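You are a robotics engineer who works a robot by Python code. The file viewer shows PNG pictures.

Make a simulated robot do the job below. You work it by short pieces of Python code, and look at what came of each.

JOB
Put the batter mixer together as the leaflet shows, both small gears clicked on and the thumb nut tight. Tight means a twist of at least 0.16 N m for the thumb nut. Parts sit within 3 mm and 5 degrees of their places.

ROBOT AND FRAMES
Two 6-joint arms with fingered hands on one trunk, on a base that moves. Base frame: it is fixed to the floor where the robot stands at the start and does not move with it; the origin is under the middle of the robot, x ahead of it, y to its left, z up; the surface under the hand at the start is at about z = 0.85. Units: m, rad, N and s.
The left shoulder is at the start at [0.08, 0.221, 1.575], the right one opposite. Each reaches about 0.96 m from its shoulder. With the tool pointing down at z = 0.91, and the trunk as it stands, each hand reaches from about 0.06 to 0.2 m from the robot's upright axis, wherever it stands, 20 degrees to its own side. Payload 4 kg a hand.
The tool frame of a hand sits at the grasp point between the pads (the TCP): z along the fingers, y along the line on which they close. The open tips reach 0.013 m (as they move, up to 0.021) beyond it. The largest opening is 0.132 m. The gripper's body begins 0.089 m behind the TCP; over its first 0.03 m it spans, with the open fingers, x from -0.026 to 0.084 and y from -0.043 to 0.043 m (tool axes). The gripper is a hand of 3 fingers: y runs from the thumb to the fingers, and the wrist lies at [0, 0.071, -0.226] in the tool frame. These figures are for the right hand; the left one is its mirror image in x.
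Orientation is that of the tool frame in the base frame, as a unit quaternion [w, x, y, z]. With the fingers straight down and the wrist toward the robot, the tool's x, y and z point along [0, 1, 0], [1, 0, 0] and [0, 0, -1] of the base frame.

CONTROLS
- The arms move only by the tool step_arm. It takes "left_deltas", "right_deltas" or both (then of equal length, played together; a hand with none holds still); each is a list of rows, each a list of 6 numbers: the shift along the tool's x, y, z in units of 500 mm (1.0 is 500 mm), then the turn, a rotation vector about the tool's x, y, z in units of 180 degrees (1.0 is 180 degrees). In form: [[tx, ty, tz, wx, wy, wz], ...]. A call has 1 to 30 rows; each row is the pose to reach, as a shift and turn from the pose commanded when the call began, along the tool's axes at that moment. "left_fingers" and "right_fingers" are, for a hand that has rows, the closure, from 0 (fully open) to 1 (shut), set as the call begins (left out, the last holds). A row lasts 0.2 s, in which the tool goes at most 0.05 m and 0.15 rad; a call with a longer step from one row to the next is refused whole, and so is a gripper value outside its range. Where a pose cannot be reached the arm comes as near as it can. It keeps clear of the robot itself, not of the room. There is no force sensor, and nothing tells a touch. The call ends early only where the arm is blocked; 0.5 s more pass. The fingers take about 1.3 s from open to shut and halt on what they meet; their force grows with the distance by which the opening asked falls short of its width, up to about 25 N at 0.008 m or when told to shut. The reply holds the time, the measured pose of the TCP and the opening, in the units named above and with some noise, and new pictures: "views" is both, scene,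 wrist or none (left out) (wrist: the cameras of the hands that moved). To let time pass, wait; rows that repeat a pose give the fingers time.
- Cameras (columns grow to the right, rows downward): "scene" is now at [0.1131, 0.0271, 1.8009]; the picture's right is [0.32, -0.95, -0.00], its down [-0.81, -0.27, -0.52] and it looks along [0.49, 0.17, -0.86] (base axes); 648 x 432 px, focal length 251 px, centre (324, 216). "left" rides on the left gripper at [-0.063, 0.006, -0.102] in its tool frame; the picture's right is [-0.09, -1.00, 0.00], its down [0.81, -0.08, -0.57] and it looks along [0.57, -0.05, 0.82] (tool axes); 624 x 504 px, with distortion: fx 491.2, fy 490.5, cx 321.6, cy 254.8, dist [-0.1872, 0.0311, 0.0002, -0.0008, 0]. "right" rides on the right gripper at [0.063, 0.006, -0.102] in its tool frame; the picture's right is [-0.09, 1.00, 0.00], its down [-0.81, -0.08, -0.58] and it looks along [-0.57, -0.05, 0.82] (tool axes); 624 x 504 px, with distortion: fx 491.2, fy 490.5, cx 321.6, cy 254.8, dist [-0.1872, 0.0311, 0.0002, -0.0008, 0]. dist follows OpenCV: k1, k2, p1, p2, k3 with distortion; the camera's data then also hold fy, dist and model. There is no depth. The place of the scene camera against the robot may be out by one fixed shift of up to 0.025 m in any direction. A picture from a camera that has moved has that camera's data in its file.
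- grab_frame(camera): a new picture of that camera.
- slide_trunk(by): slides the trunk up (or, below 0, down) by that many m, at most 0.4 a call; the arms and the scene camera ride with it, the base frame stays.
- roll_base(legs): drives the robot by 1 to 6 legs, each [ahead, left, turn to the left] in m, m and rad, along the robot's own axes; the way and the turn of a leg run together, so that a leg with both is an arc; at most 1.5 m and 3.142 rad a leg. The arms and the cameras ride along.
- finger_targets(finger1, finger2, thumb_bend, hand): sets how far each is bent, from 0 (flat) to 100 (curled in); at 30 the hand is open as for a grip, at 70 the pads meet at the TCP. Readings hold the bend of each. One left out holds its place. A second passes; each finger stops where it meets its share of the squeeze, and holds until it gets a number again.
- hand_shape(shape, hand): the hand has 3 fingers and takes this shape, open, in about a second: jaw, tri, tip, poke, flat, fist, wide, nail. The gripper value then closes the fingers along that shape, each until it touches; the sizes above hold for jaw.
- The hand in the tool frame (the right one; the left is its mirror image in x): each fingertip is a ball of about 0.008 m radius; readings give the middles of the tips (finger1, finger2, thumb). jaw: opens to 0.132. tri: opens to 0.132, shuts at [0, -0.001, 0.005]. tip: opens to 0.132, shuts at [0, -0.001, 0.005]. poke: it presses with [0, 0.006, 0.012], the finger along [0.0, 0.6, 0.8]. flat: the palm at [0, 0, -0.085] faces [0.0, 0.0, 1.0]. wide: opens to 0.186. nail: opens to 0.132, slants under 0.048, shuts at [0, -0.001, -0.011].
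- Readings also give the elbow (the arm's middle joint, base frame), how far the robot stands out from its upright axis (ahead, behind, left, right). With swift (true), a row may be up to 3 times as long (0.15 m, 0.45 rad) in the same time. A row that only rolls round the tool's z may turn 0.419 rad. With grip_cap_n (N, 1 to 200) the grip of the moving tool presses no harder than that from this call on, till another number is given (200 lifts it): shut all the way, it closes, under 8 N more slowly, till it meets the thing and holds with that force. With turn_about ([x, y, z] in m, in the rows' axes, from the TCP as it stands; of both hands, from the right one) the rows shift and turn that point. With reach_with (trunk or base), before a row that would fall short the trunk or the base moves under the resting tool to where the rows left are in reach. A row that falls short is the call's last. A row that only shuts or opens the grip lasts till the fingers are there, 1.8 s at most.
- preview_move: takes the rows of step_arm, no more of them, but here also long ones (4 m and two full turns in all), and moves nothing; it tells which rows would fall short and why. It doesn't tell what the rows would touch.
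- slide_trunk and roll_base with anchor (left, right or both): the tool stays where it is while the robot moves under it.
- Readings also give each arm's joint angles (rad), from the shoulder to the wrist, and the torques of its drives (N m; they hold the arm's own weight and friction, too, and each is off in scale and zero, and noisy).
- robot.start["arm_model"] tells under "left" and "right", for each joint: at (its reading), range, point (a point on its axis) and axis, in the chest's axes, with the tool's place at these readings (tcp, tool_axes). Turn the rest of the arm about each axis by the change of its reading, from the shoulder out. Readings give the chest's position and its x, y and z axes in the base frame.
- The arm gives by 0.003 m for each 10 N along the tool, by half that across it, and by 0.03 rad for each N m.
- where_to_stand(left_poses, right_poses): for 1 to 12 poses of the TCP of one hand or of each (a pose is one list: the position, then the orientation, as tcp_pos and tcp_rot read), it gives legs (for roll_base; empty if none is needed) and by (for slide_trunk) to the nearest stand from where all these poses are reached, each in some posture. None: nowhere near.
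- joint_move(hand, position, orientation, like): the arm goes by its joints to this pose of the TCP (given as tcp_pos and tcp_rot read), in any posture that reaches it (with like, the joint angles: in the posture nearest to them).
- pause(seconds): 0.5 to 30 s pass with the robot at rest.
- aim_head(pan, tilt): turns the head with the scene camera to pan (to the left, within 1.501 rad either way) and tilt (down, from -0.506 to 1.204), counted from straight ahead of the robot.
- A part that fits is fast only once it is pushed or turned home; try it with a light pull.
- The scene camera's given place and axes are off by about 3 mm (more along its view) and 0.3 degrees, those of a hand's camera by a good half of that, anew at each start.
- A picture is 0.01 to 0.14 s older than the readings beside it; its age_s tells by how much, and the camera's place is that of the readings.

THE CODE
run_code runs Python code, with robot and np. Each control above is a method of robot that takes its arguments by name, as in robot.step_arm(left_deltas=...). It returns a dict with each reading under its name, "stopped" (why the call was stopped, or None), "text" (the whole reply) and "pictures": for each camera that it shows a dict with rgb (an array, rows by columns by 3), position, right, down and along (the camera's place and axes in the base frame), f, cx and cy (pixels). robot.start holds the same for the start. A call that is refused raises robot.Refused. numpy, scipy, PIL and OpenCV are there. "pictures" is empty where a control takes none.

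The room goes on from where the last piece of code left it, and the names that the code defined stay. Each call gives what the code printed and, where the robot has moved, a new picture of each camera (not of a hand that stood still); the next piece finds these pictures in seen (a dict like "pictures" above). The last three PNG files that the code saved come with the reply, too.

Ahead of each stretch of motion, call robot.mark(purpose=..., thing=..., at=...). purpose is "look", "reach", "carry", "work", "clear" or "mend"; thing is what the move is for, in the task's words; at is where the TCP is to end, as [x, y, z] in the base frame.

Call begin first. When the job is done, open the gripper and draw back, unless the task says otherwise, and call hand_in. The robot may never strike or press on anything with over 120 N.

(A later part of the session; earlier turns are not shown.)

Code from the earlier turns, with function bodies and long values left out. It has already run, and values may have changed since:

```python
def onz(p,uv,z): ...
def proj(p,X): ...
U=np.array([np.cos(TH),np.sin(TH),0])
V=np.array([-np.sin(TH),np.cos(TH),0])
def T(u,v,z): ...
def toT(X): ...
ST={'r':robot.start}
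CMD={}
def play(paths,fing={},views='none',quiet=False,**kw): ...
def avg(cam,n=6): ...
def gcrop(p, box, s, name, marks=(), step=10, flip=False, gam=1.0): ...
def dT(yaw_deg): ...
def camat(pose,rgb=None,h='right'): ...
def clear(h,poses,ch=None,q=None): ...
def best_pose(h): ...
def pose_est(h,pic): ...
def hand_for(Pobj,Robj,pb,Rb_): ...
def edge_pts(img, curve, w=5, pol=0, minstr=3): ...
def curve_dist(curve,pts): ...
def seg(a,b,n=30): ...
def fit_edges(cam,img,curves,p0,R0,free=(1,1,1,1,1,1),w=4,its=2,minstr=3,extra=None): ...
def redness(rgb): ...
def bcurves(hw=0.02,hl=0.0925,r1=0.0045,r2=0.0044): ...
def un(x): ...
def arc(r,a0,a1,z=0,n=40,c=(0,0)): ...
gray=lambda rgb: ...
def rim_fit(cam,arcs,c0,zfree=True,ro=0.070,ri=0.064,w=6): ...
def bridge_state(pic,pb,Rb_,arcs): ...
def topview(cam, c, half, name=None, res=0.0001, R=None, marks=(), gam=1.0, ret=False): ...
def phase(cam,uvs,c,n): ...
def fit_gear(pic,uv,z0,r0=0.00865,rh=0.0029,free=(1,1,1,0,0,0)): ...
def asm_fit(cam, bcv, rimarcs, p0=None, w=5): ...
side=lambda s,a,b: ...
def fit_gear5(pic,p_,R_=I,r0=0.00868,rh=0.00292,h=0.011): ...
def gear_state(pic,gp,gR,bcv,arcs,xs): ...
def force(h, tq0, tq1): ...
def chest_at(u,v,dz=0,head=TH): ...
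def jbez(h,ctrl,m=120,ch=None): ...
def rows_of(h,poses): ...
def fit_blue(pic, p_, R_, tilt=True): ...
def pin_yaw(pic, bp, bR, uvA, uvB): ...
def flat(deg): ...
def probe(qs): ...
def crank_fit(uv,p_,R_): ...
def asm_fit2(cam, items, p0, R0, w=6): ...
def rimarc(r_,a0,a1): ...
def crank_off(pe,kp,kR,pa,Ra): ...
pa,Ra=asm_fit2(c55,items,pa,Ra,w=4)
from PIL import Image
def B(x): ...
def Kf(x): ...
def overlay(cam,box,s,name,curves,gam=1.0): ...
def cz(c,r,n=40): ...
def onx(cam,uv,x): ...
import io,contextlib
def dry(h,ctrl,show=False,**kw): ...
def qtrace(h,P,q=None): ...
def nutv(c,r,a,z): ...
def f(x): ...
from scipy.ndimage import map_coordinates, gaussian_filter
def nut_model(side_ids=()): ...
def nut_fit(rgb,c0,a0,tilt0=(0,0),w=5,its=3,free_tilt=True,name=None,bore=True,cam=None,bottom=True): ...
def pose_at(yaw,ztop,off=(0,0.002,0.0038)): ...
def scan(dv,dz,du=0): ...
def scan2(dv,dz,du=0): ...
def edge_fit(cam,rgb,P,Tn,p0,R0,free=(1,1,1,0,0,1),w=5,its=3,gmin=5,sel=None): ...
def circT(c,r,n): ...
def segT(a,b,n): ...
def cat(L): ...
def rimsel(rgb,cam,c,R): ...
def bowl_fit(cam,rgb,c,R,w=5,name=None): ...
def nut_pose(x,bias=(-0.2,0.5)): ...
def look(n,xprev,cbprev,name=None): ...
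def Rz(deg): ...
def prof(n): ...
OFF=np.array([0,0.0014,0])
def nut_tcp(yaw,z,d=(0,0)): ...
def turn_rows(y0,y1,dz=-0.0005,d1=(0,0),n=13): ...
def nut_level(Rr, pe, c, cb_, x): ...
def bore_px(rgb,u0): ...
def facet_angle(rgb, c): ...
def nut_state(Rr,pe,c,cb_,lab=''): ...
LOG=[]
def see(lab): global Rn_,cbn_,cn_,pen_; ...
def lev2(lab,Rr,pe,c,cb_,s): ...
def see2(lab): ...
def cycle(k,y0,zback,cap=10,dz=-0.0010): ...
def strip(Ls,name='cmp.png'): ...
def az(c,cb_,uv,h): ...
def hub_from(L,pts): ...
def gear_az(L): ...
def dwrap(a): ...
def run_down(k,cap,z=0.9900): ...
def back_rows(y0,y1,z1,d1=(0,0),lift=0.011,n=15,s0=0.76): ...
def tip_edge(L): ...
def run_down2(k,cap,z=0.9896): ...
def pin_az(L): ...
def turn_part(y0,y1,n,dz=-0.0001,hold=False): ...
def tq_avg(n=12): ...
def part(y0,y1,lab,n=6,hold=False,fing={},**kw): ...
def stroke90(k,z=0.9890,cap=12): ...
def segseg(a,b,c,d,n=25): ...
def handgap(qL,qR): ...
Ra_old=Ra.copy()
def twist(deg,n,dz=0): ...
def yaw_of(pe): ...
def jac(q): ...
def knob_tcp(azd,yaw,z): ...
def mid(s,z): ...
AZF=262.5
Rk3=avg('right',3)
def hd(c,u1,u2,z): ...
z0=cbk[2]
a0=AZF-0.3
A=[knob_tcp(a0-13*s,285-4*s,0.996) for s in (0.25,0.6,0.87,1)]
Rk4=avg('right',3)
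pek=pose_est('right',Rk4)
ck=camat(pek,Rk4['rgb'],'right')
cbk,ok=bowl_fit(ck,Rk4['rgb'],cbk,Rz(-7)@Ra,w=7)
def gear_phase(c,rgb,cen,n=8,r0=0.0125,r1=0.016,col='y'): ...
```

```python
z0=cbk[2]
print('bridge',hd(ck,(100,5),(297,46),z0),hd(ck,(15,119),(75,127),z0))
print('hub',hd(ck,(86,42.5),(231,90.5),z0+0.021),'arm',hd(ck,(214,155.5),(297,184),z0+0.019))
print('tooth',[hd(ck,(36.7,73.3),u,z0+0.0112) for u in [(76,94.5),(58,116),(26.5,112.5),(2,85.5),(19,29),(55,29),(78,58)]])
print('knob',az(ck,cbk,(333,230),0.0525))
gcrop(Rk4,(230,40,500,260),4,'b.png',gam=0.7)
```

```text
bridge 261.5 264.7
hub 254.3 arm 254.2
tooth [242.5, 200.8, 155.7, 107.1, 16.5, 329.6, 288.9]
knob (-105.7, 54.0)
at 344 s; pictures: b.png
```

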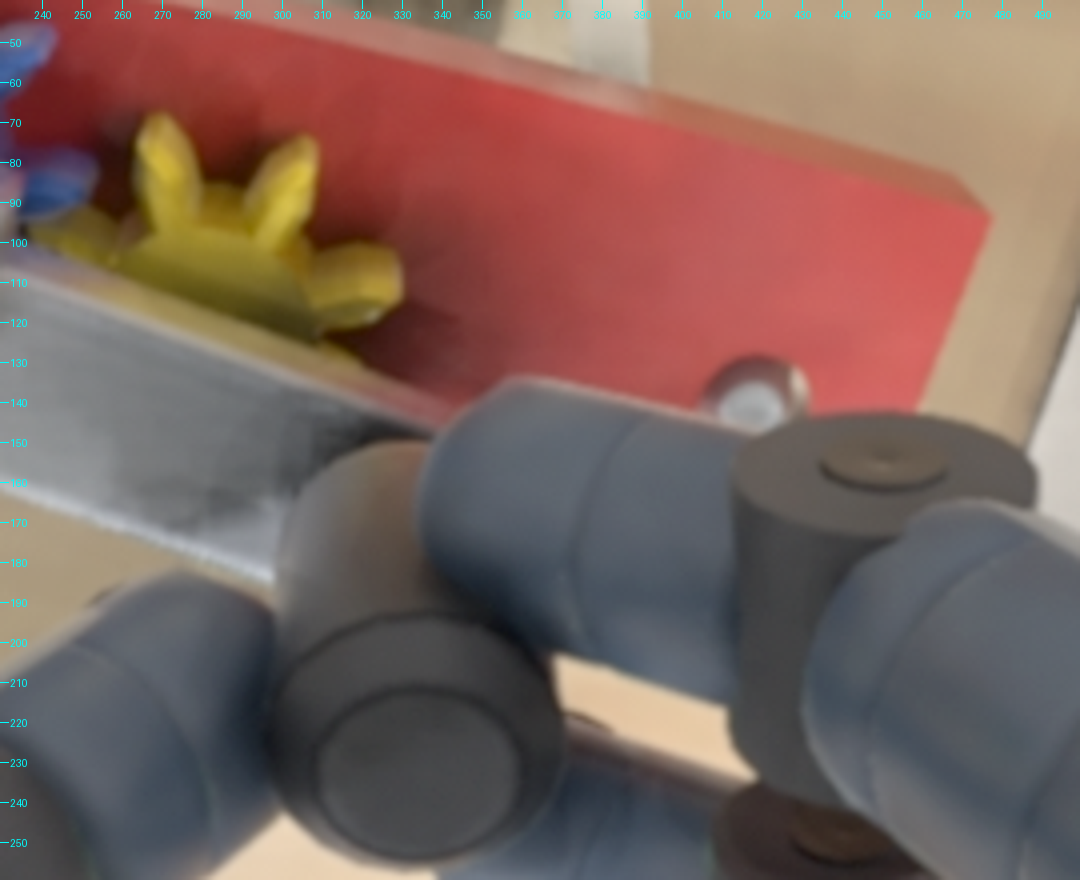

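```python
a1=a0-13
A=[knob_tcp(a1+9.3*s,281+5*s,0.996) for s in (0.35,0.75,1)]
r=play({'right':A})
Rk5=avg('right',3); pek=pose_est('right',Rk5); ck=camat(pek,Rk5['rgb'],'right')
cbk,ok=bowl_fit(ck,Rk5['rgb'],cbk,Rz(-7)@Ra,w=7)
gcrop(Rk5,(0,0,300,220),4,'a.png',gam=0.7)
```

```text
right T [0.8102 0.1035 0.9959] err mm [ 1.6531 -1.4537 -0.1   ] rot err [0.   0.   0.17] gap 0.0079 q [-0.531, 0.356, 0.0, 1.285, 0.677, -1.466, 1.806] stopped None
bowl [0.8211 0.1554 0.9517] res 0.13 52
at 345 s; pictures: scene, right, a.png
```

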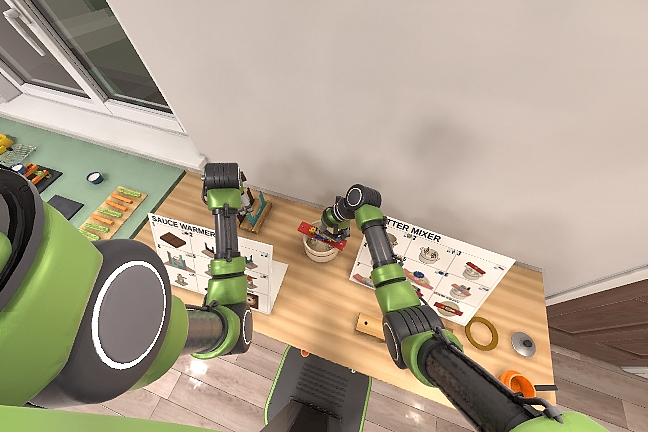

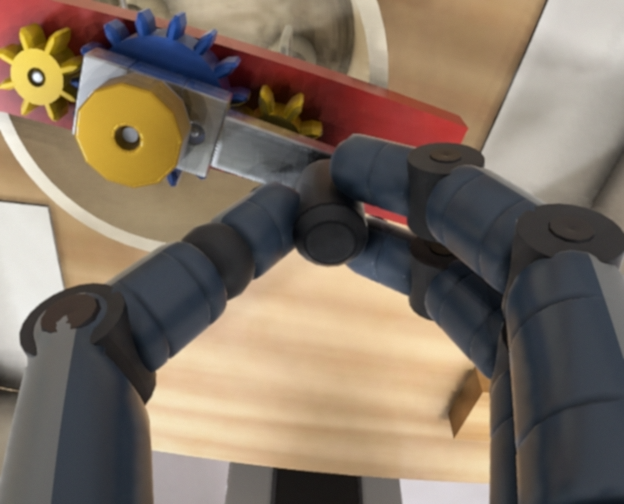

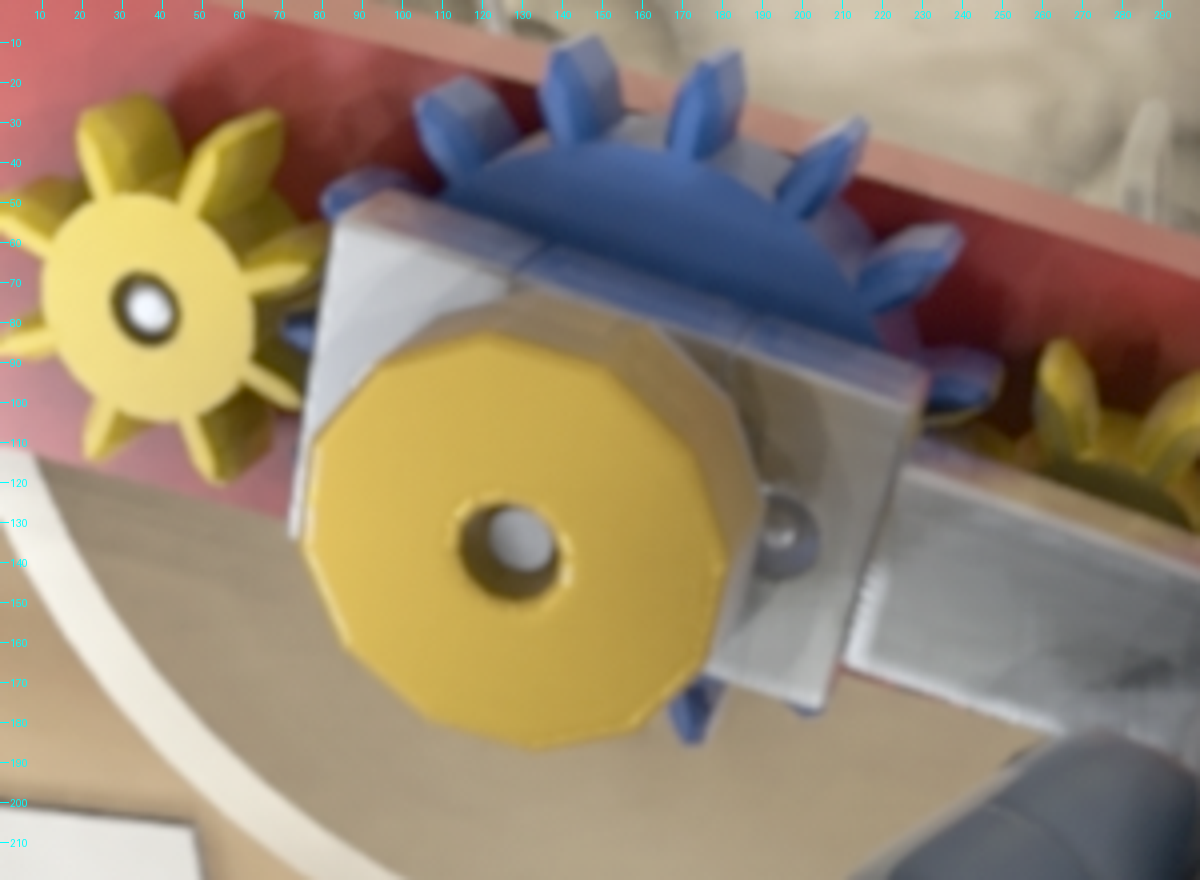

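```python
z0=cbk[2]
print('bridge',hd(ck,(85,6.5),(297,68.5),z0),hd(ck,(12,112.5),(70,128.5),z0))
print('hub',hd(ck,(84,55),(226,101),z0+0.021),'arm',hd(ck,(211,164.5),(263,181.5),z0+0.019))
print('knob',az(ck,cbk,(330,240),0.0525), ST['r']['right_fingertips'])
```

```text
bridge 261.8 261.6
hub 259.7 arm 259.9
knob (-99.9, 54.2) [[0.0117, 0.0106, 0.0052], [-0.0122, 0.0119, 0.0043], [0.0001, -0.0118, 0.0047]]
at 345 s; pictures: none, as the robot has not moved
```

```python
r=play({'right':[knob_tcp(a1+12,286,0.996)]})
AX=T(0.8198,0.1545,0)
p,R=CMD['right']; pn,Rn=nut_tcp(338,1.001,(-0.0015,0.0003))
robot.mark(purpose='reach',thing='thumb nut',at=[pn[0],pn[1],0.9875])
def mid(s,z,y):
    q=p+(pn-p)*s; q[2]=z; return q,dT(y)
P=[mid(0,0.998,286),mid(0,1.010,290),mid(0.05,1.022,297),mid(0.3,1.027,305),mid(0.6,1.026,313),mid(0.85,1.020,321),mid(0.97,1.011,329),mid(1,1.004,335),mid(1,1.001,338)]
print(clear('right',P))
r=play({'right':P},{'right':0.76})
cb70=cbk.copy(); Ra=Rz(-7)@Ra_old
def see3(lab,guess=None):
    Rr=avg('right',3); pe=pose_est('right',Rr); c=camat(pe,Rr['rgb'],'right')
    b=io.StringIO()
    with contextlib.redirect_stdout(b): cb_,ok=bowl_fit(c,Rr['rgb'],cb70,Ra,w=7)
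    X=cb_+np.array([0,0,0.0335]); uv=bore_px(Rr['rgb'],proj(c,X)[0]); ct=pe[1].T@(onz(c,uv,X[2])-pe[0]); fa=facet_angle(Rr['rgb'],ct)
    L=(lab,Rr,pe,c,cb_,(0,ct,fa),dict(ST['r'])); LOG.append(L)
    bh=pin_az(L)-7
    print(lab,'bowl',toT(cb_).round(4),'nut in tool',(ct*1000).round(1),'facet',round(fa,1),'bridge',bh,'nut on post',round((fa-yaw_of(pe)+bh)%30,1),'hub in tool',round(1000*(pe[0][2]-cb_[2])-21.5,1))
    return L
L=see3('hover20'); x=lev2(*L[:6])
```

```text
right T [0.8129 0.1049 0.9953] err mm [ 1.8169  0.362  -0.7   ] rot err [-0.15  0.07  0.06] gap 0.0084 q [-0.527, 0.363, 0.0, 1.274, 0.677, -1.466, 1.801] stopped None
clearance {'sauce': (0.122, 'fing', 5), 'mixer': (0.021, 'fing', 0)} ik err 0.0 q end [-0.62  0.72  0.    0.69  0.59 -1.8   1.02]
0.021
right T [0.8177 0.1542 1.0013] err mm [ 0.6681 -1.1467  0.3   ] rot err [ 0.24 -0.08  0.04] gap 0.032 q [-0.618, 0.698, 0.0, 0.74, 0.59, -1.812, 1.028] stopped None
hover20 bowl [0.82   0.1553 0.9525] nut in tool [ 0.7  1.8 15.5] facet 2.1 bridge -7.12 nut on post 16.9 hub in tool 27.5
hover20 nut top in tool mm [-0.35  1.86 17.9 ] tilt [-0.3  0.4] turn 1.9 res 0.25 95 | size level 31.14
at 348 s; pictures: scene, right
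```

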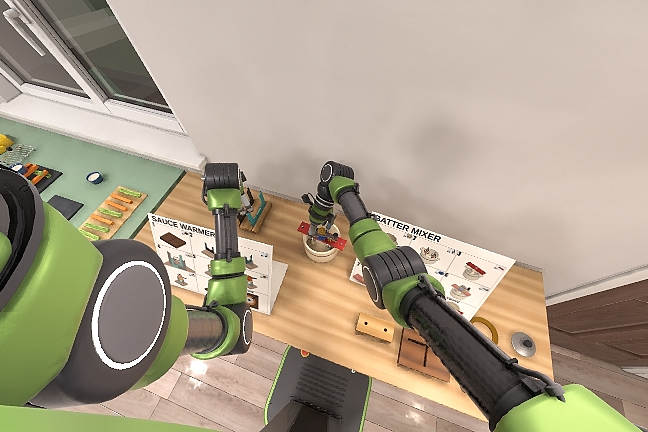

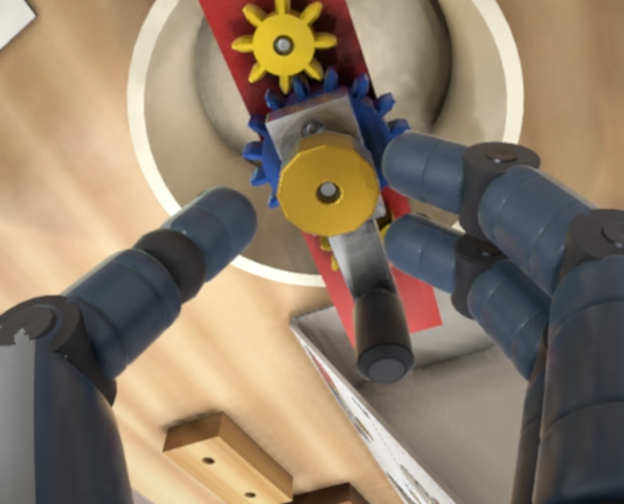

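```python
p,R=CMD['right']; p1=p+R@np.array([0.0007,0,0]); p1[2]=0.9880
robot.mark(purpose='work',thing='thumb nut',at=list(p1))
r=play({'right':[(p1+np.array([0,0,0.005]),R),(p1,R)]}); tqfree=np.array(r['right_joint torques'])
L=see3('down20')
pv=robot.preview_move(right_deltas=[[0,0,0,0,0,0]]); print(pv.keys()); print(robot.grab_frame(camera='right').keys())
```

```text
right T [0.8176 0.1554 0.9891] err mm [ 0.3774 -0.5878  1.1   ] rot err [ 0.24 -0.08  0.04] gap 0.032 q [-0.618, 0.723, 0.0, 0.656, 0.583, -1.763, 0.995] stopped None
down20 bowl [0.8202 0.1564 0.9517] nut in tool [-0.2  0.9  3.3] facet 1.9 bridge -7.25 nut on post 16.6 hub in tool 15.3
dict_keys(['stopped', 'text', 'every row is in reach', 'right fingertips at the last pose, as now bent (base frame)', 'pictures'])
dict_keys(['stopped', 'text', 'taken', 'pictures'])
at 349 s; pictures: scene, right
```

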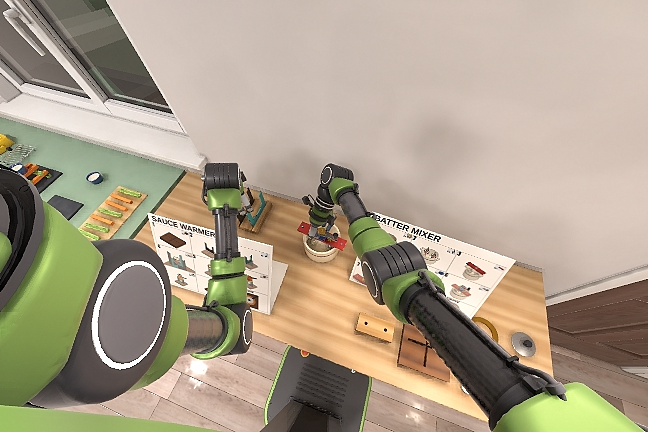

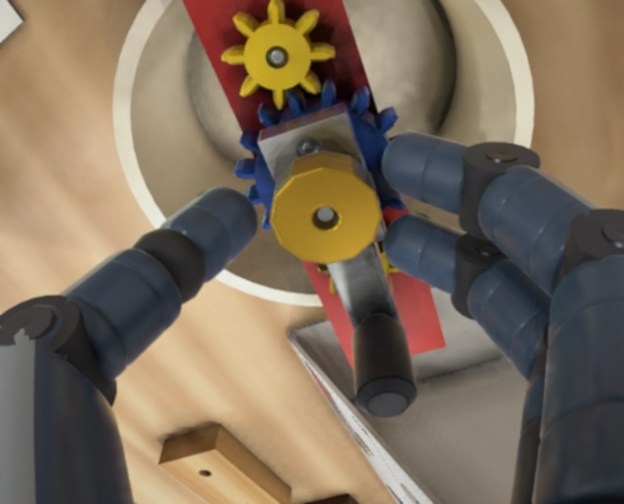

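```python
p,R=CMD['right']; p1=p+np.array([0,0,-0.001])
r=play({'right':[(p1,R),(p1,R)]+[(p1-np.array([0,0,d]),R) for d in (0.002,0.004,0.0055)]},{'right':0.91},grip_cap_n=16)
L=see3('press20'); print(r['right_fingertips'],r['right_joint torques'])
r=play({'right':twist(12,3,dz=-0.0005)})
L=see3('tw20a'); print(r['right_fingertips'],r['right_joint torques'])
im=(255*(np.clip(LOG[-1][1]['rgb'],0,255)/255)**0.65).astype(np.uint8)
Image.fromarray(im).crop((190,110,470,300)).resize((1260,855),Image.BICUBIC).save('b.png')
```

```text
right T [0.8189 0.1552 0.9856] err mm [ 1.5989 -0.7824  4.1   ] rot err [ 0.25 -0.24  0.04] gap 0.0222 q [-0.618, 0.74, 0.0, 0.614, 0.578, -1.742, 0.983] stopped None
press20 bowl [0.8205 0.1563 0.9516] nut in tool [-0.3  0.7  0.3] facet 1.5 bridge -7.25 nut on post 16.2 hub in tool 12.3
[[0.0125, 0.016, 0.0037], [-0.0123, 0.0155, 0.0035], [0.0, -0.0192, 0.0028]] [-1.39, 16.77, -1.87, 4.47, 0.14, 0.85, -0.48]
right T [0.8209 0.1569 0.9854] err mm [3.5066 0.6963 4.4   ] rot err [ 0.2  -0.43  0.29] gap 0.022 q [-0.607, 0.668, 0.0, 0.745, 0.641, -1.679, 1.175] stopped None
tw20a bowl [0.8203 0.1568 0.9513] nut in tool [-1.4  0.4  0.2] facet 19.4 bridge -7.12 nut on post 16.0 hub in tool 12.2
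[[0.0125, 0.0136, 0.004], [-0.0124, 0.017, 0.0035], [0.0, -0.0192, 0.0028]] [-2.02, 13.77, -2.08, 3.74, 0.41, -0.2, 0.1]
at 353 s; pictures: scene, right, b.png
```

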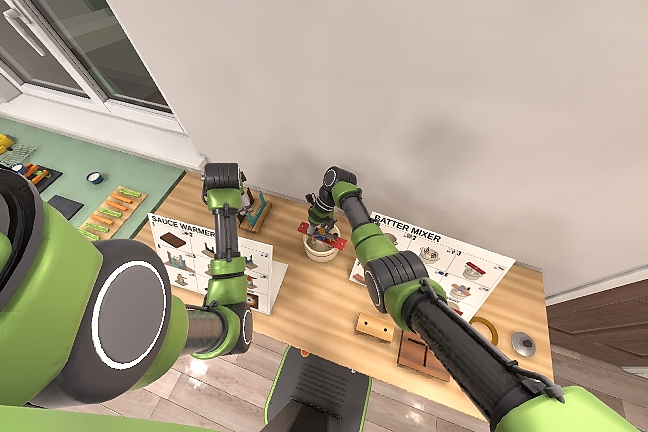

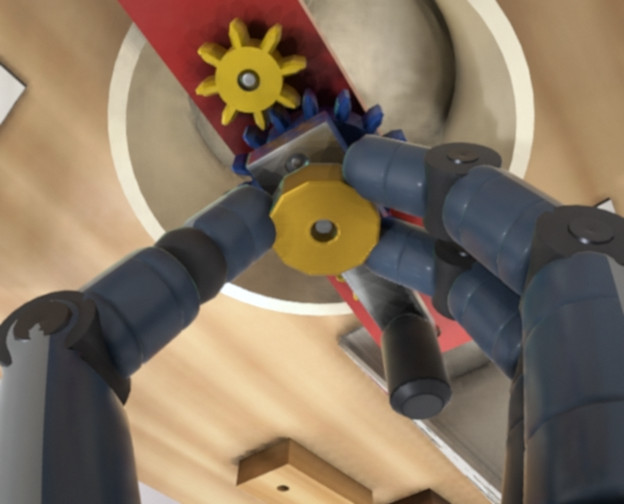

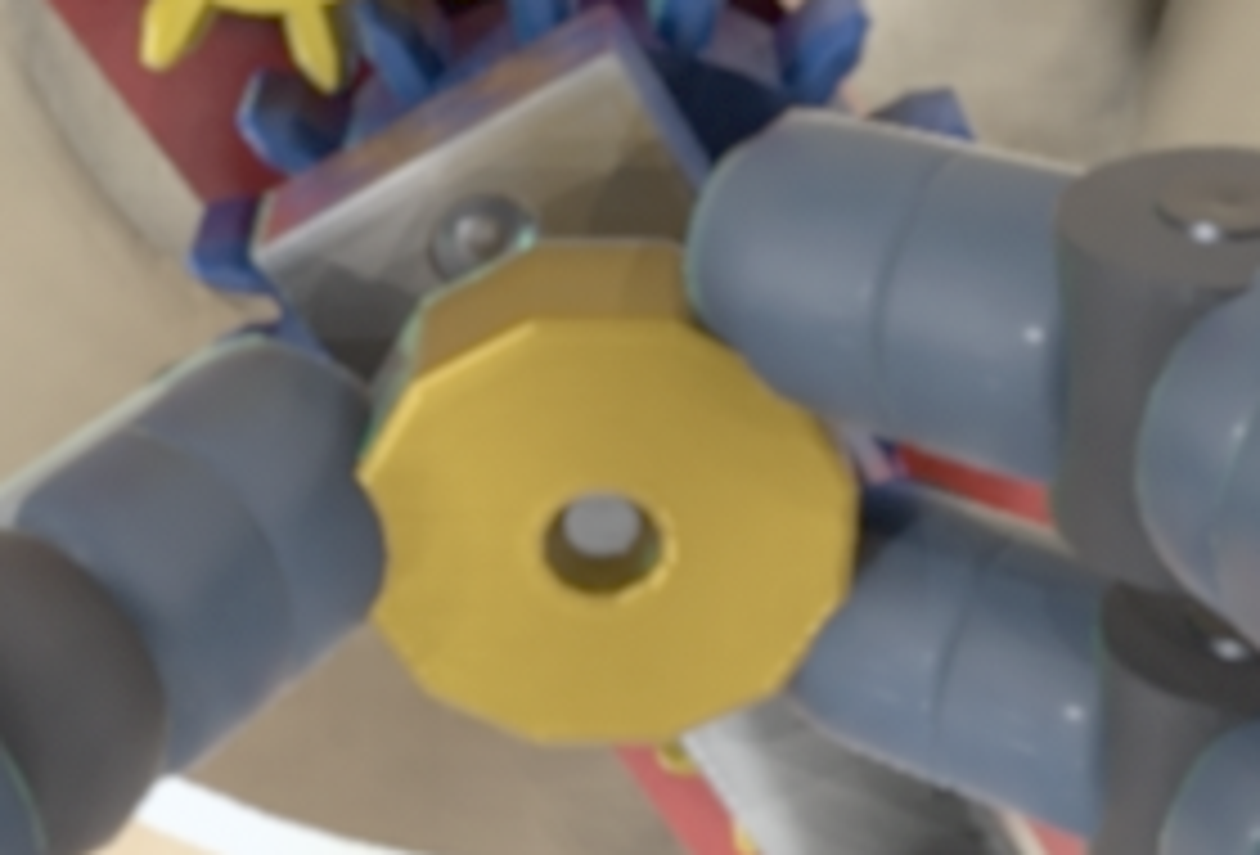

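```python
r=play({'right':twist(12,3,dz=-0.0005)})
L=see3('tw20b'); print(r['right_fingertips'],r['right_joint torques'])
im=(255*(np.clip(LOG[-1][1]['rgb'],0,255)/255)**0.65).astype(np.uint8)
Image.fromarray(im).crop((190,110,470,300)).resize((1260,855),Image.BICUBIC).save('b.png')
def wrench(q,tq,base):
    J=jac(q); d=(np.array(tq)-np.array(base))[[0,1,3,4,5,6]]; W=np.diag(1/np.array([0.4,0.8,0.5,0.15,0.25,0.1]))
    A=W@J[:,[0,1,2,5]]; return np.linalg.lstsq(A,W@d,rcond=None)[0].round(2)
print(wrench(r['right_joint angles'],r['right_joint torques'],[-0.52,19.28,-1.7,7.07,0.22,-0.33,0.07]))
```

```text
right T [0.8206 0.1575 0.9869] err mm [3.0154 1.0361 6.4   ] rot err [ 0.22 -0.54  0.48] gap 0.0217 q [-0.602, 0.607, 0.0, 0.853, 0.679, -1.592, 1.361] stopped None
tw20b bowl [0.8208 0.1565 0.9528] nut in tool [-2.   0.9  0.1] facet 8.1 bridge -7.12 nut on post 16.5 hub in tool 12.1
[[0.0119, 0.0128, 0.0044], [-0.0117, 0.0172, 0.0048], [0.0001, -0.0178, 0.0021]] [-1.97, 11.88, -2.05, 3.31, 0.33, -0.19, 0.26]
[ -3.18   1.33 -11.46  -0.27]
at 354 s; pictures: scene, right, b.png
```

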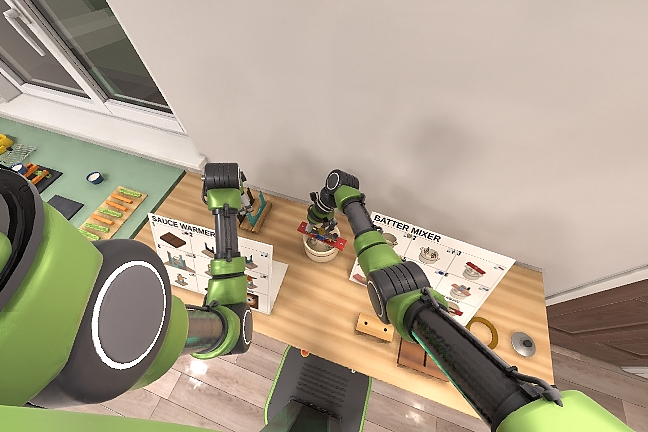

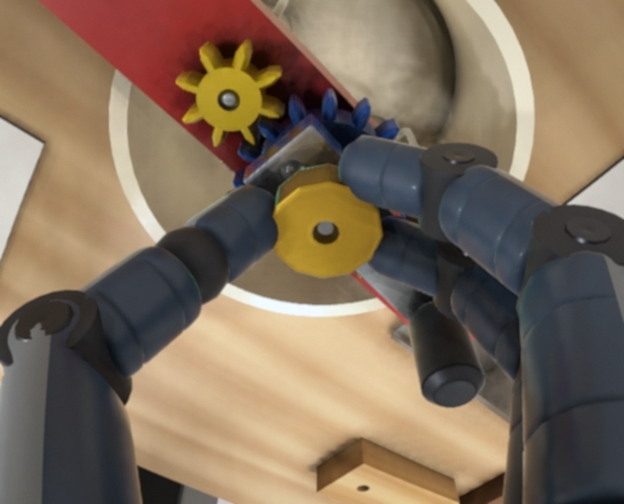

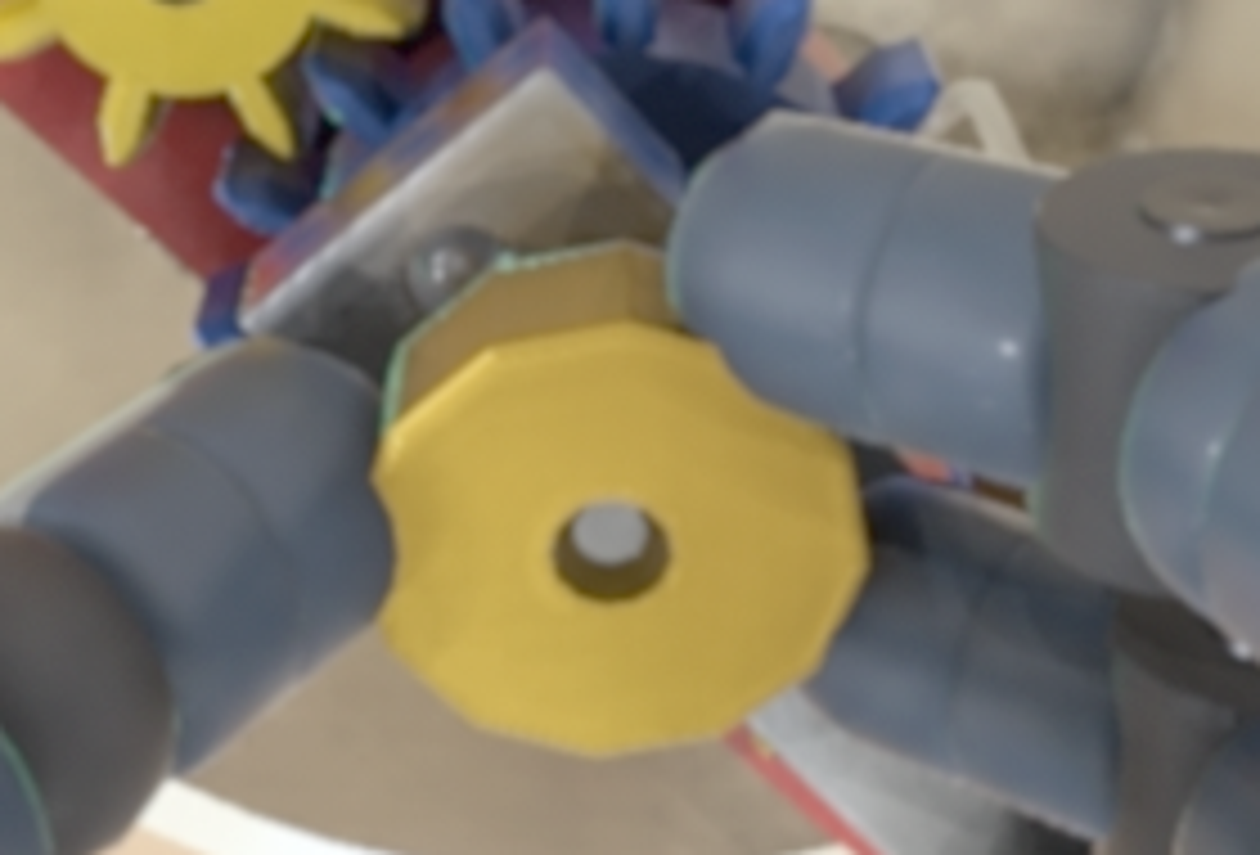

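```python
L=LOG[-1]; print('knob',az(L[3],L[4],(452,385),0.0525))
p,R=CMD['right']; c=p+R@OFF
def at(deg,z,d=np.zeros(3)):
    Rs=Rz(deg)@R; q=c+d-Rs@OFF; q[2]=z; return q,Rs
dd=-0.001*U
P=[at(0,0.9865),at(0,0.990),at(5,0.993),at(12,0.994,dd*0.5),at(19,0.992,dd),at(23,0.989,dd),at(24,0.9872,dd)]
r=play({'right':P},{'right':0.76}); tqfree=np.array(r['right_joint torques'])
L=see3('down21')
```

```text
knob (-98.5, 50.4)
right T [0.8174 0.1548 0.9871] err mm [ 1.1421 -1.1397 -0.1   ] rot err [ 0.16  0.   -0.12] gap 0.0316 q [-0.618, 0.717, 0.0, 0.661, 0.585, -1.763, 0.997] stopped None
down21 bowl [0.82   0.156  0.9519] nut in tool [0.7 1.7 2. ] facet 1.8 bridge -7.62 nut on post 16.3 hub in tool 14.0
at 356 s; pictures: scene, right
```

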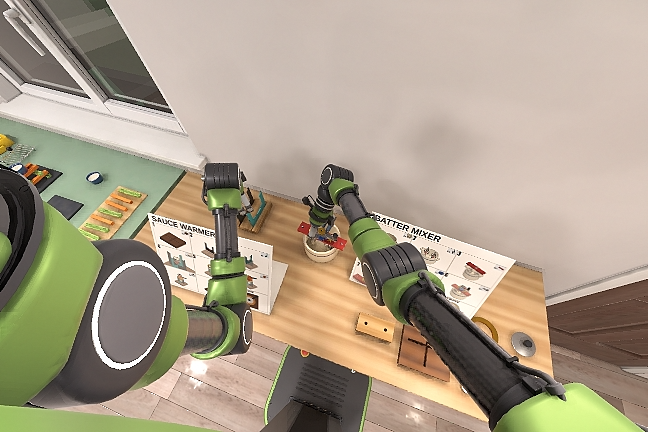

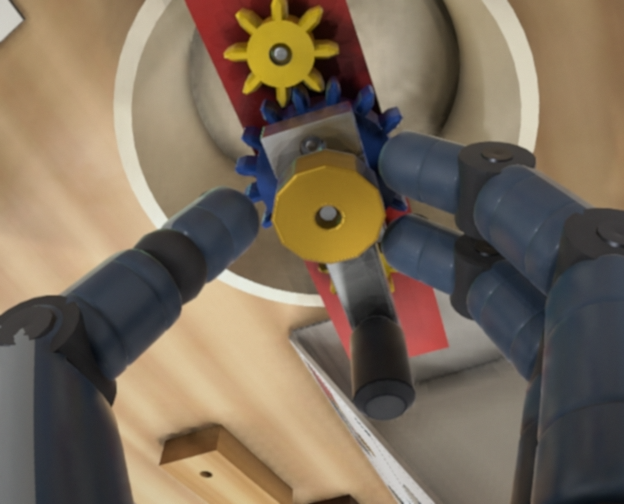

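```python
p,R=CMD['right']
r=play({'right':[(p,R),(p,R)]+[(p-np.array([0,0,d]),R) for d in (0.002,0.0045,0.007)]},{'right':0.965},grip_cap_n=20)
L=see3('press21'); print(r['right_fingertips'],r['right_joint torques'])
r=play({'right':twist(11,3,dz=-0.001)})
L=see3('tw21a'); print(r['right_fingertips'],r['right_joint torques'])
if L[5][1][0]>-0.0022:
    r=play({'right':twist(10,3,dz=-0.0005)})
    L=see3('tw21b'); print(r['right_fingertips'],r['right_joint torques'])
print(wrench(r['right_joint angles'],r['right_joint torques'],[-0.52,19.28,-1.7,7.07,0.22,-0.33,0.07]))
im=(255*(np.clip(LOG[-1][1]['rgb'],0,255)/255)**0.65).astype(np.uint8)
Image.fromarray(im).crop((190,110,470,300)).resize((1260,855),Image.BICUBIC).save('b.png')
```

```text
right T [0.8164 0.1549 0.9845] err mm [ 0.1045 -1.0235  4.3   ] rot err [ 0.24 -0.08  0.04] gap 0.0171 q [-0.618, 0.735, 0.0, 0.613, 0.579, -1.737, 0.981] stopped None
press21 bowl [0.8202 0.1571 0.9527] nut in tool [ 3.7  2.2 -2.2] facet 2.2 bridge 1.9499999999999993 nut on post 26.2 hub in tool 9.8
[[0.0112, 0.0149, 0.0036], [-0.0112, 0.0055, 0.0018], [0.0009, -0.0134, 0.0019]] [-1.51, 19.82, -1.86, 6.35, 0.36, 1.75, -0.82]
right T [0.8159 0.1539 0.9816] err mm [-0.4508 -2.2734  2.4   ] rot err [ 0.16 -0.01  0.83] gap 0.0167 q [-0.607, 0.674, 0.0, 0.724, 0.637, -1.684, 1.147] stopped None
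tw21a bowl [0.821  0.157  0.9513] nut in tool [ 5.   2.1 -2.4] facet 21.8 bridge -5.4399999999999995 nut on post 18.6 hub in tool 9.6
[[0.0112, 0.0149, 0.0036], [-0.0112, 0.0055, 0.0018], [0.0009, -0.0134, 0.0019]] [-0.84, 18.13, -1.54, 6.82, 0.43, 2.3, -0.55]
right T [0.8151 0.1559 0.9824] err mm [-1.3926 -0.4976  3.7   ] rot err [-0.12 -0.23  1.2 ] gap 0.0172 q [-0.604, 0.62, 0.0, 0.82, 0.672, -1.62, 1.302] stopped None
tw21b bowl [0.8208 0.1582 0.9516] nut in tool [ 5.8  2.1 -2.5] facet 12.9 bridge -8.379999999999999 nut on post 16.3 hub in tool 9.5
[[0.0123, 0.0156, 0.0055], [-0.0115, 0.0083, 0.0011], [0.0009, -0.0134, 0.0019]] [0.48, 18.31, -1.93, 5.97, -0.14, 2.36, -0.46]
[  4.63   8.93 -12.24  -0.52]
at 360 s; pictures: scene, right, b.png
```

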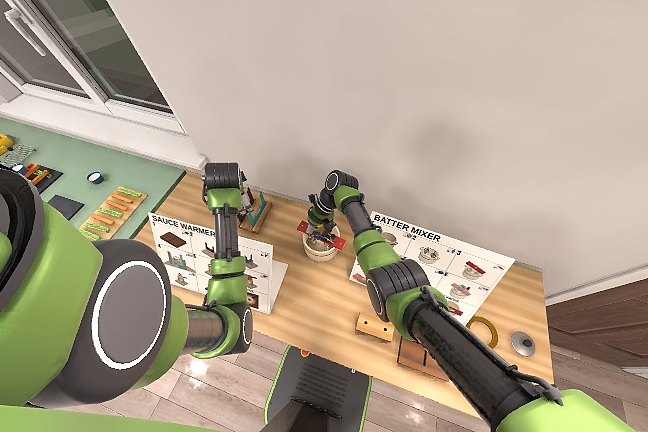

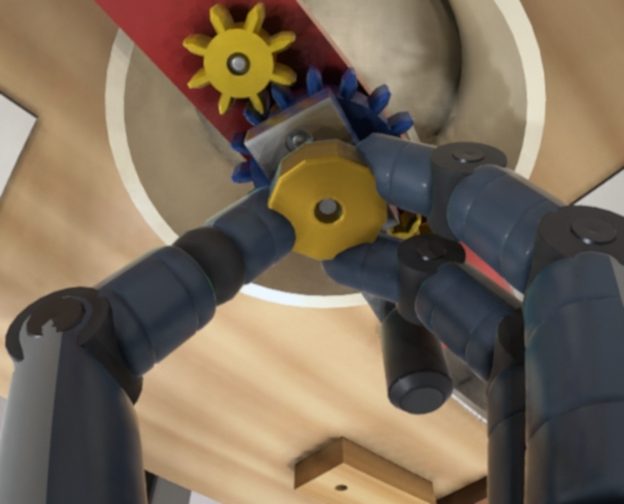

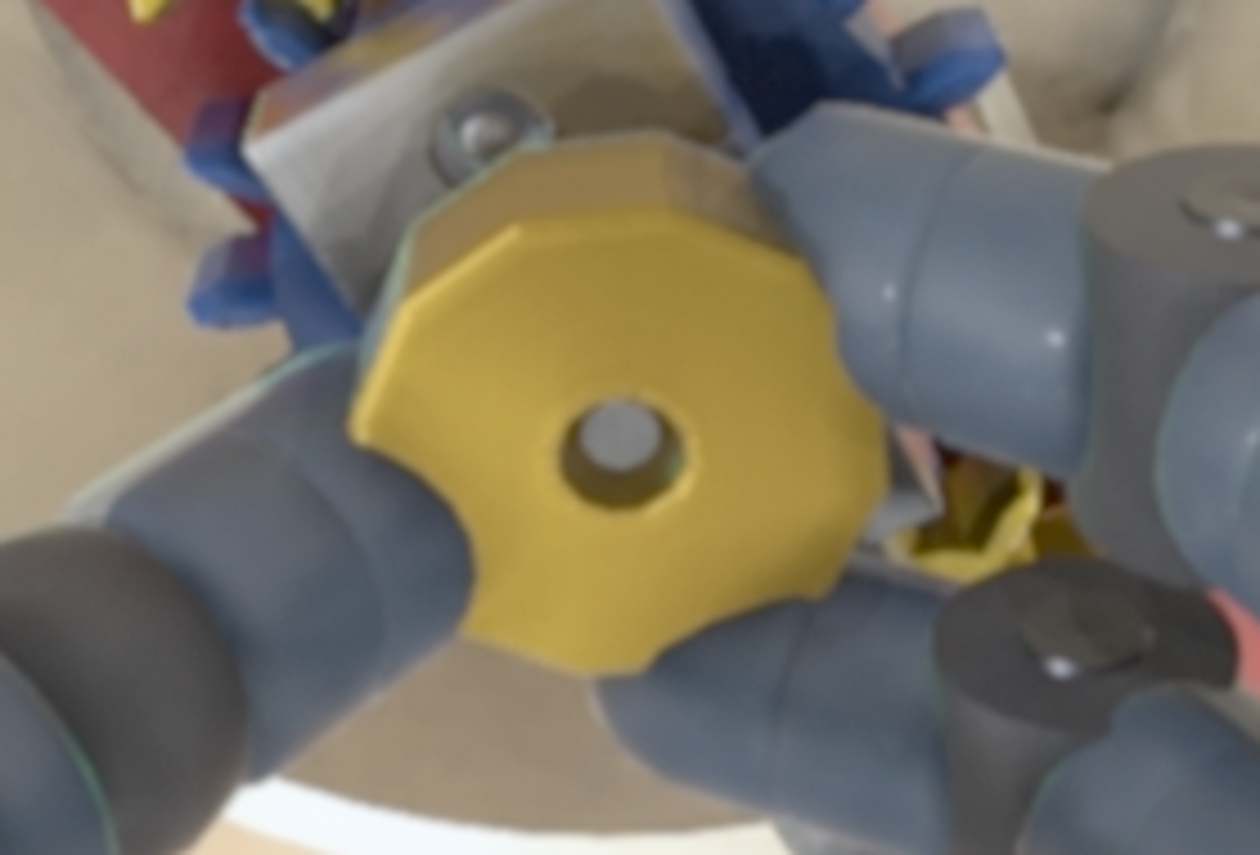

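```python
p,R=CMD['right']
robot.mark(purpose='clear',thing='thumb nut',at=[p[0],p[1],1.024])
r=play({'right':[(np.array([p[0],p[1],z]),R) for z in (0.9825,0.987,0.995,1.008,1.024)]},{'right':0.76})
L=see3('open21'); x=lev2(*L[:6])
Image.fromarray(np.clip(LOG[-1][1]['rgb'],0,255).astype(np.uint8)).resize((1248,1008),Image.LANCZOS).save('a.png')
```

```text
right T [0.8171 0.1537 1.0252] err mm [ 0.5813 -2.7524  1.2   ] rot err [-0.19 -0.13  0.12] gap 0.0333 q [-0.6, 0.581, 0.0, 1.014, 0.684, -1.73, 1.41] stopped None
open21 bowl [0.8207 0.1582 0.952 ] nut in tool [ 6.1 -0.1 39.5] facet 12.8 bridge -11.75 nut on post 14.0 hub in tool 51.5
open21 nut top in tool mm [ 4.88 -0.26 42.41] tilt [-0.3  0.4] turn 12.8 res 0.13 94 | size level 30.58
at 362 s; pictures: scene, right, a.png
```

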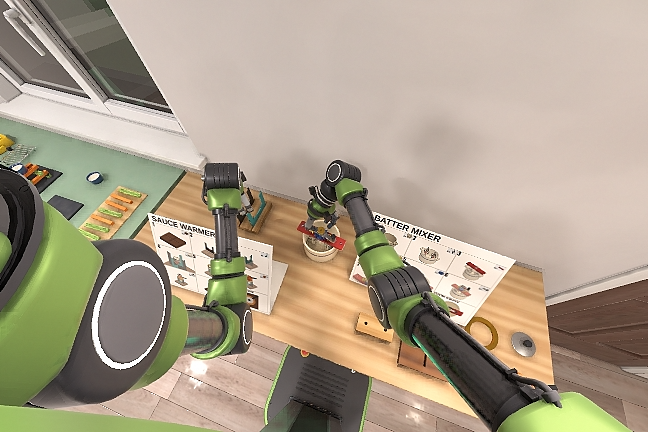

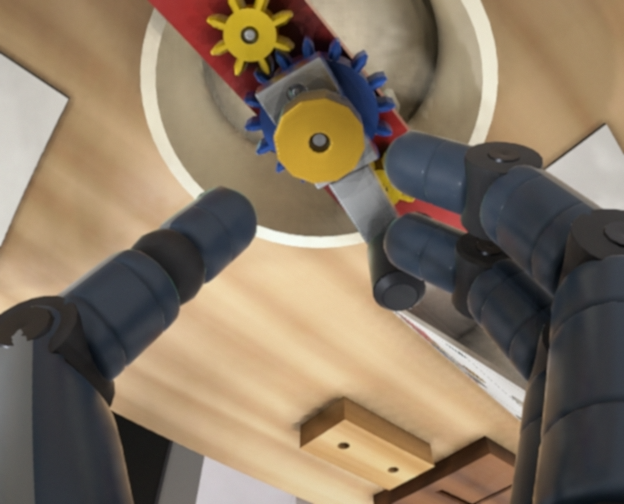

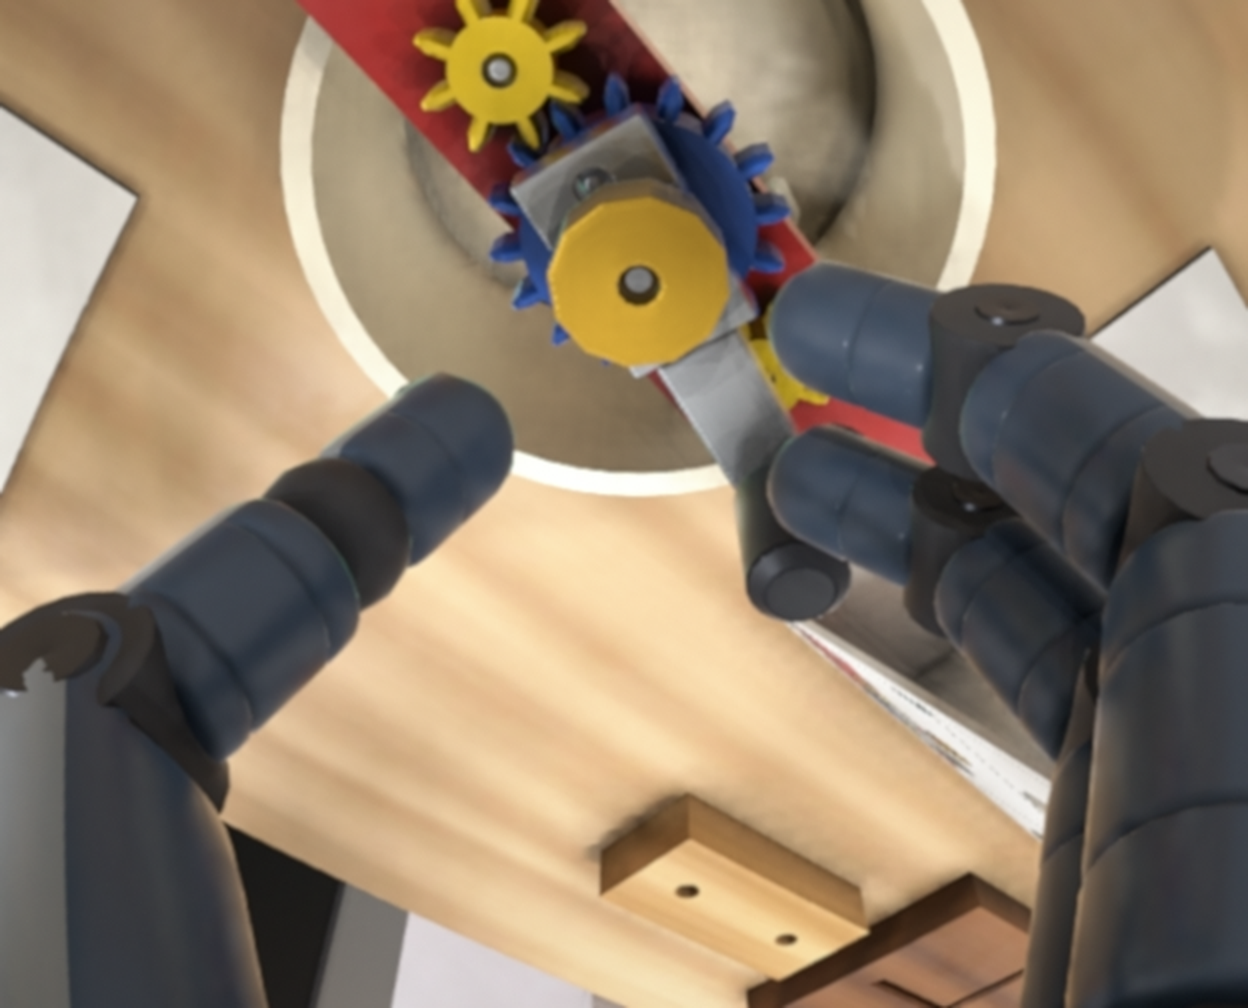

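```python
L=LOG[-1]; Rr,pe,c,cb_=L[1:5]; z0=cb_[2]
gcrop(Rr,(140,0,470,250),4,'a.png',gam=0.75)
print('gear',az(c,cb_,(249.3,35),0.0112),'knob',az(c,cb_,(398.5,293.5),0.0525),'nut',toT(onz(c,(319.3,142.3),z0+0.0315))-toT(cb_))
print('bridge',hd(c,(150,0),(256,111),z0),hd(c,(303,0),(407,131),z0))
```

```text
gear (79.7, 36.2) knob (-107.9, 51.4) nut [-0.0005 -0.0007  0.0315]
bridge 261.4 261.2
at 362 s; pictures: a.png
```

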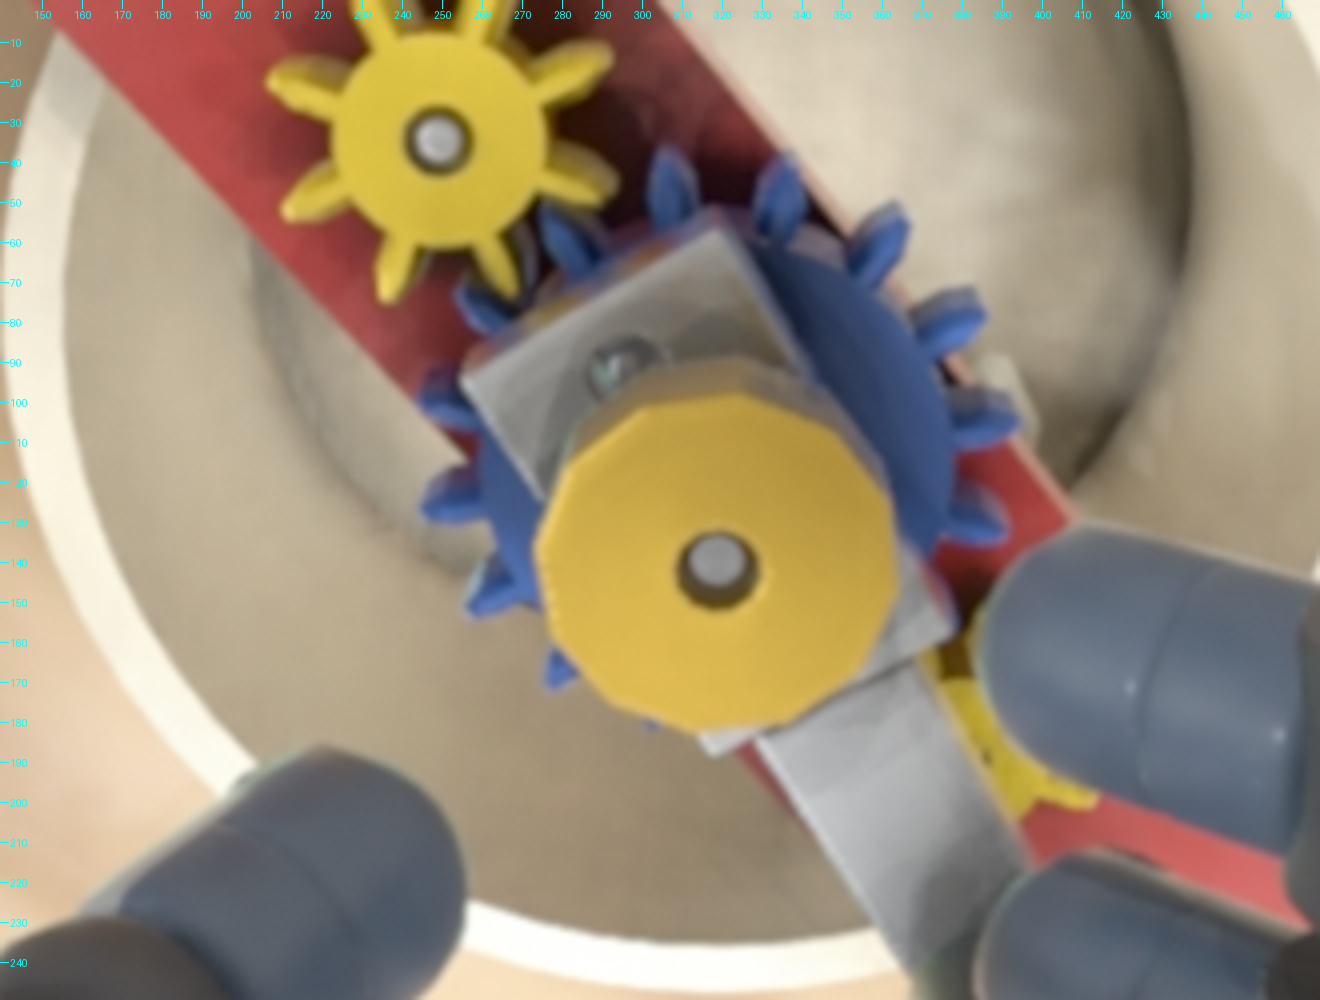

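```python
print('hub',hd(c,(318.5,57.5),(377,157.5),z0+0.021),hd(c,(329.5,184.5),(366,240),z0+0.019))
print('tooth',[round(hd(c,(249.3,35),u,z0+0.0112)%45,1) for u in [(267.5,73),(236.5,74.5),(211,52.5),(207,20),(291,12.5),(293,45.5)]], 'gap-facing would be',(261.3+22.5)%45)
PC=T(0.8201,0.1576,0)
p,R=CMD['right']; pk,Rk_=knob_tcp(251,290,0.996)
def mid(s,z,y):
    q=p+(pk-p)*s; q[2]=z; return q,dT(y)
P=[mid(0.2,1.027,312),mid(0.55,1.028,305),mid(0.88,1.025,298),mid(0.99,1.014,293),mid(1,1.002,290.5),mid(1,0.996,290)]
print(clear('right',P))
robot.mark(purpose='mend',thing='crank',at=list(pk))
r=play({'right':P})
Rk6=avg('right',2)
```

```text
hub 252.3 252.7
tooth [19.5, 20.3, 19.1, 20.3, 23.7, 27.2] gap-facing would be 13.800000000000011
clearance {'sauce': (0.119, 'fing', 0), 'mixer': (0.026, 'fing', 4)} ik err 0.0 q end [-0.54  0.36  0.    1.27  0.69 -1.5   1.76]
0.026
right T [0.8015 0.1069 0.9972] err mm [-0.4224 -1.8834  1.2   ] rot err [0.06 0.15 0.09] gap 0.0333 q [-0.539, 0.354, 0.0, 1.292, 0.686, -1.506, 1.761] stopped None
at 364 s; pictures: scene, right
```

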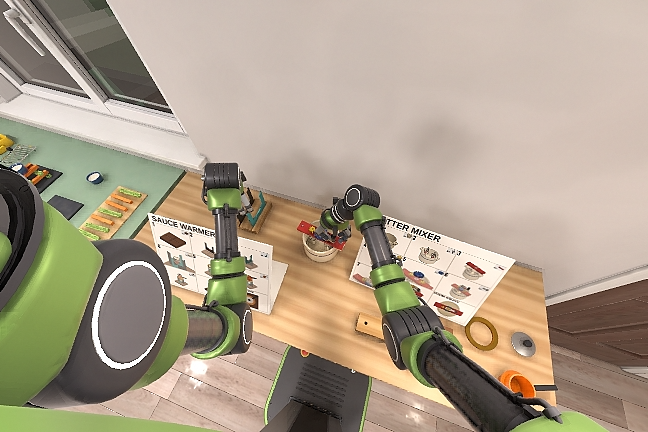

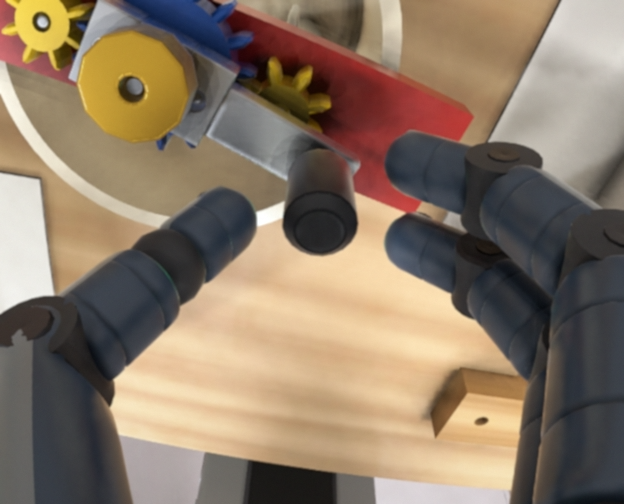

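```python
p,R=CMD['right']; d0=R@np.array([0.001,-0.002,0])
r=play({'right':[(p+d0,R)]*2},{'right':0.935},grip_cap_n=8)
A=[knob_tcp(252+9.5*s,290+9*s,0.996) for s in (0.3,0.7,1)]; A=[(a+0.0015*V,b) for a,b in A]
r=play({'right':A}); print(r['right_fingertips'])
Rk7=avg('right',3); pek=pose_est('right',Rk7); ck=camat(pek,Rk7['rgb'],'right')
cbk,ok=bowl_fit(ck,Rk7['rgb'],cb_,Ra,w=7)
gcrop(Rk7,(0,0,340,220),4,'a.png',gam=0.7)
```

```text
right T [0.803  0.1086 0.9969] err mm [ 0.7895 -2.4475  0.9   ] rot err [0.06 0.15 0.09] gap 0.0131 q [-0.545, 0.361, 0.0, 1.279, 0.686, -1.499, 1.761] stopped None
right T [0.8126 0.107  0.9967] err mm [ 1.3518 -0.8353  0.7   ] rot err [ 0.15 -0.31 -0.14] gap 0.0113 q [-0.531, 0.412, 0.0, 1.204, 0.696, -1.585, 1.611] stopped None
[[0.0118, 0.0108, 0.0043], [-0.0124, 0.0095, 0.0042], [-0.0001, -0.0097, 0.0023]]
bowl [0.8222 0.1577 0.9513] res 0.13 67
at 366 s; pictures: scene, right, a.png
```

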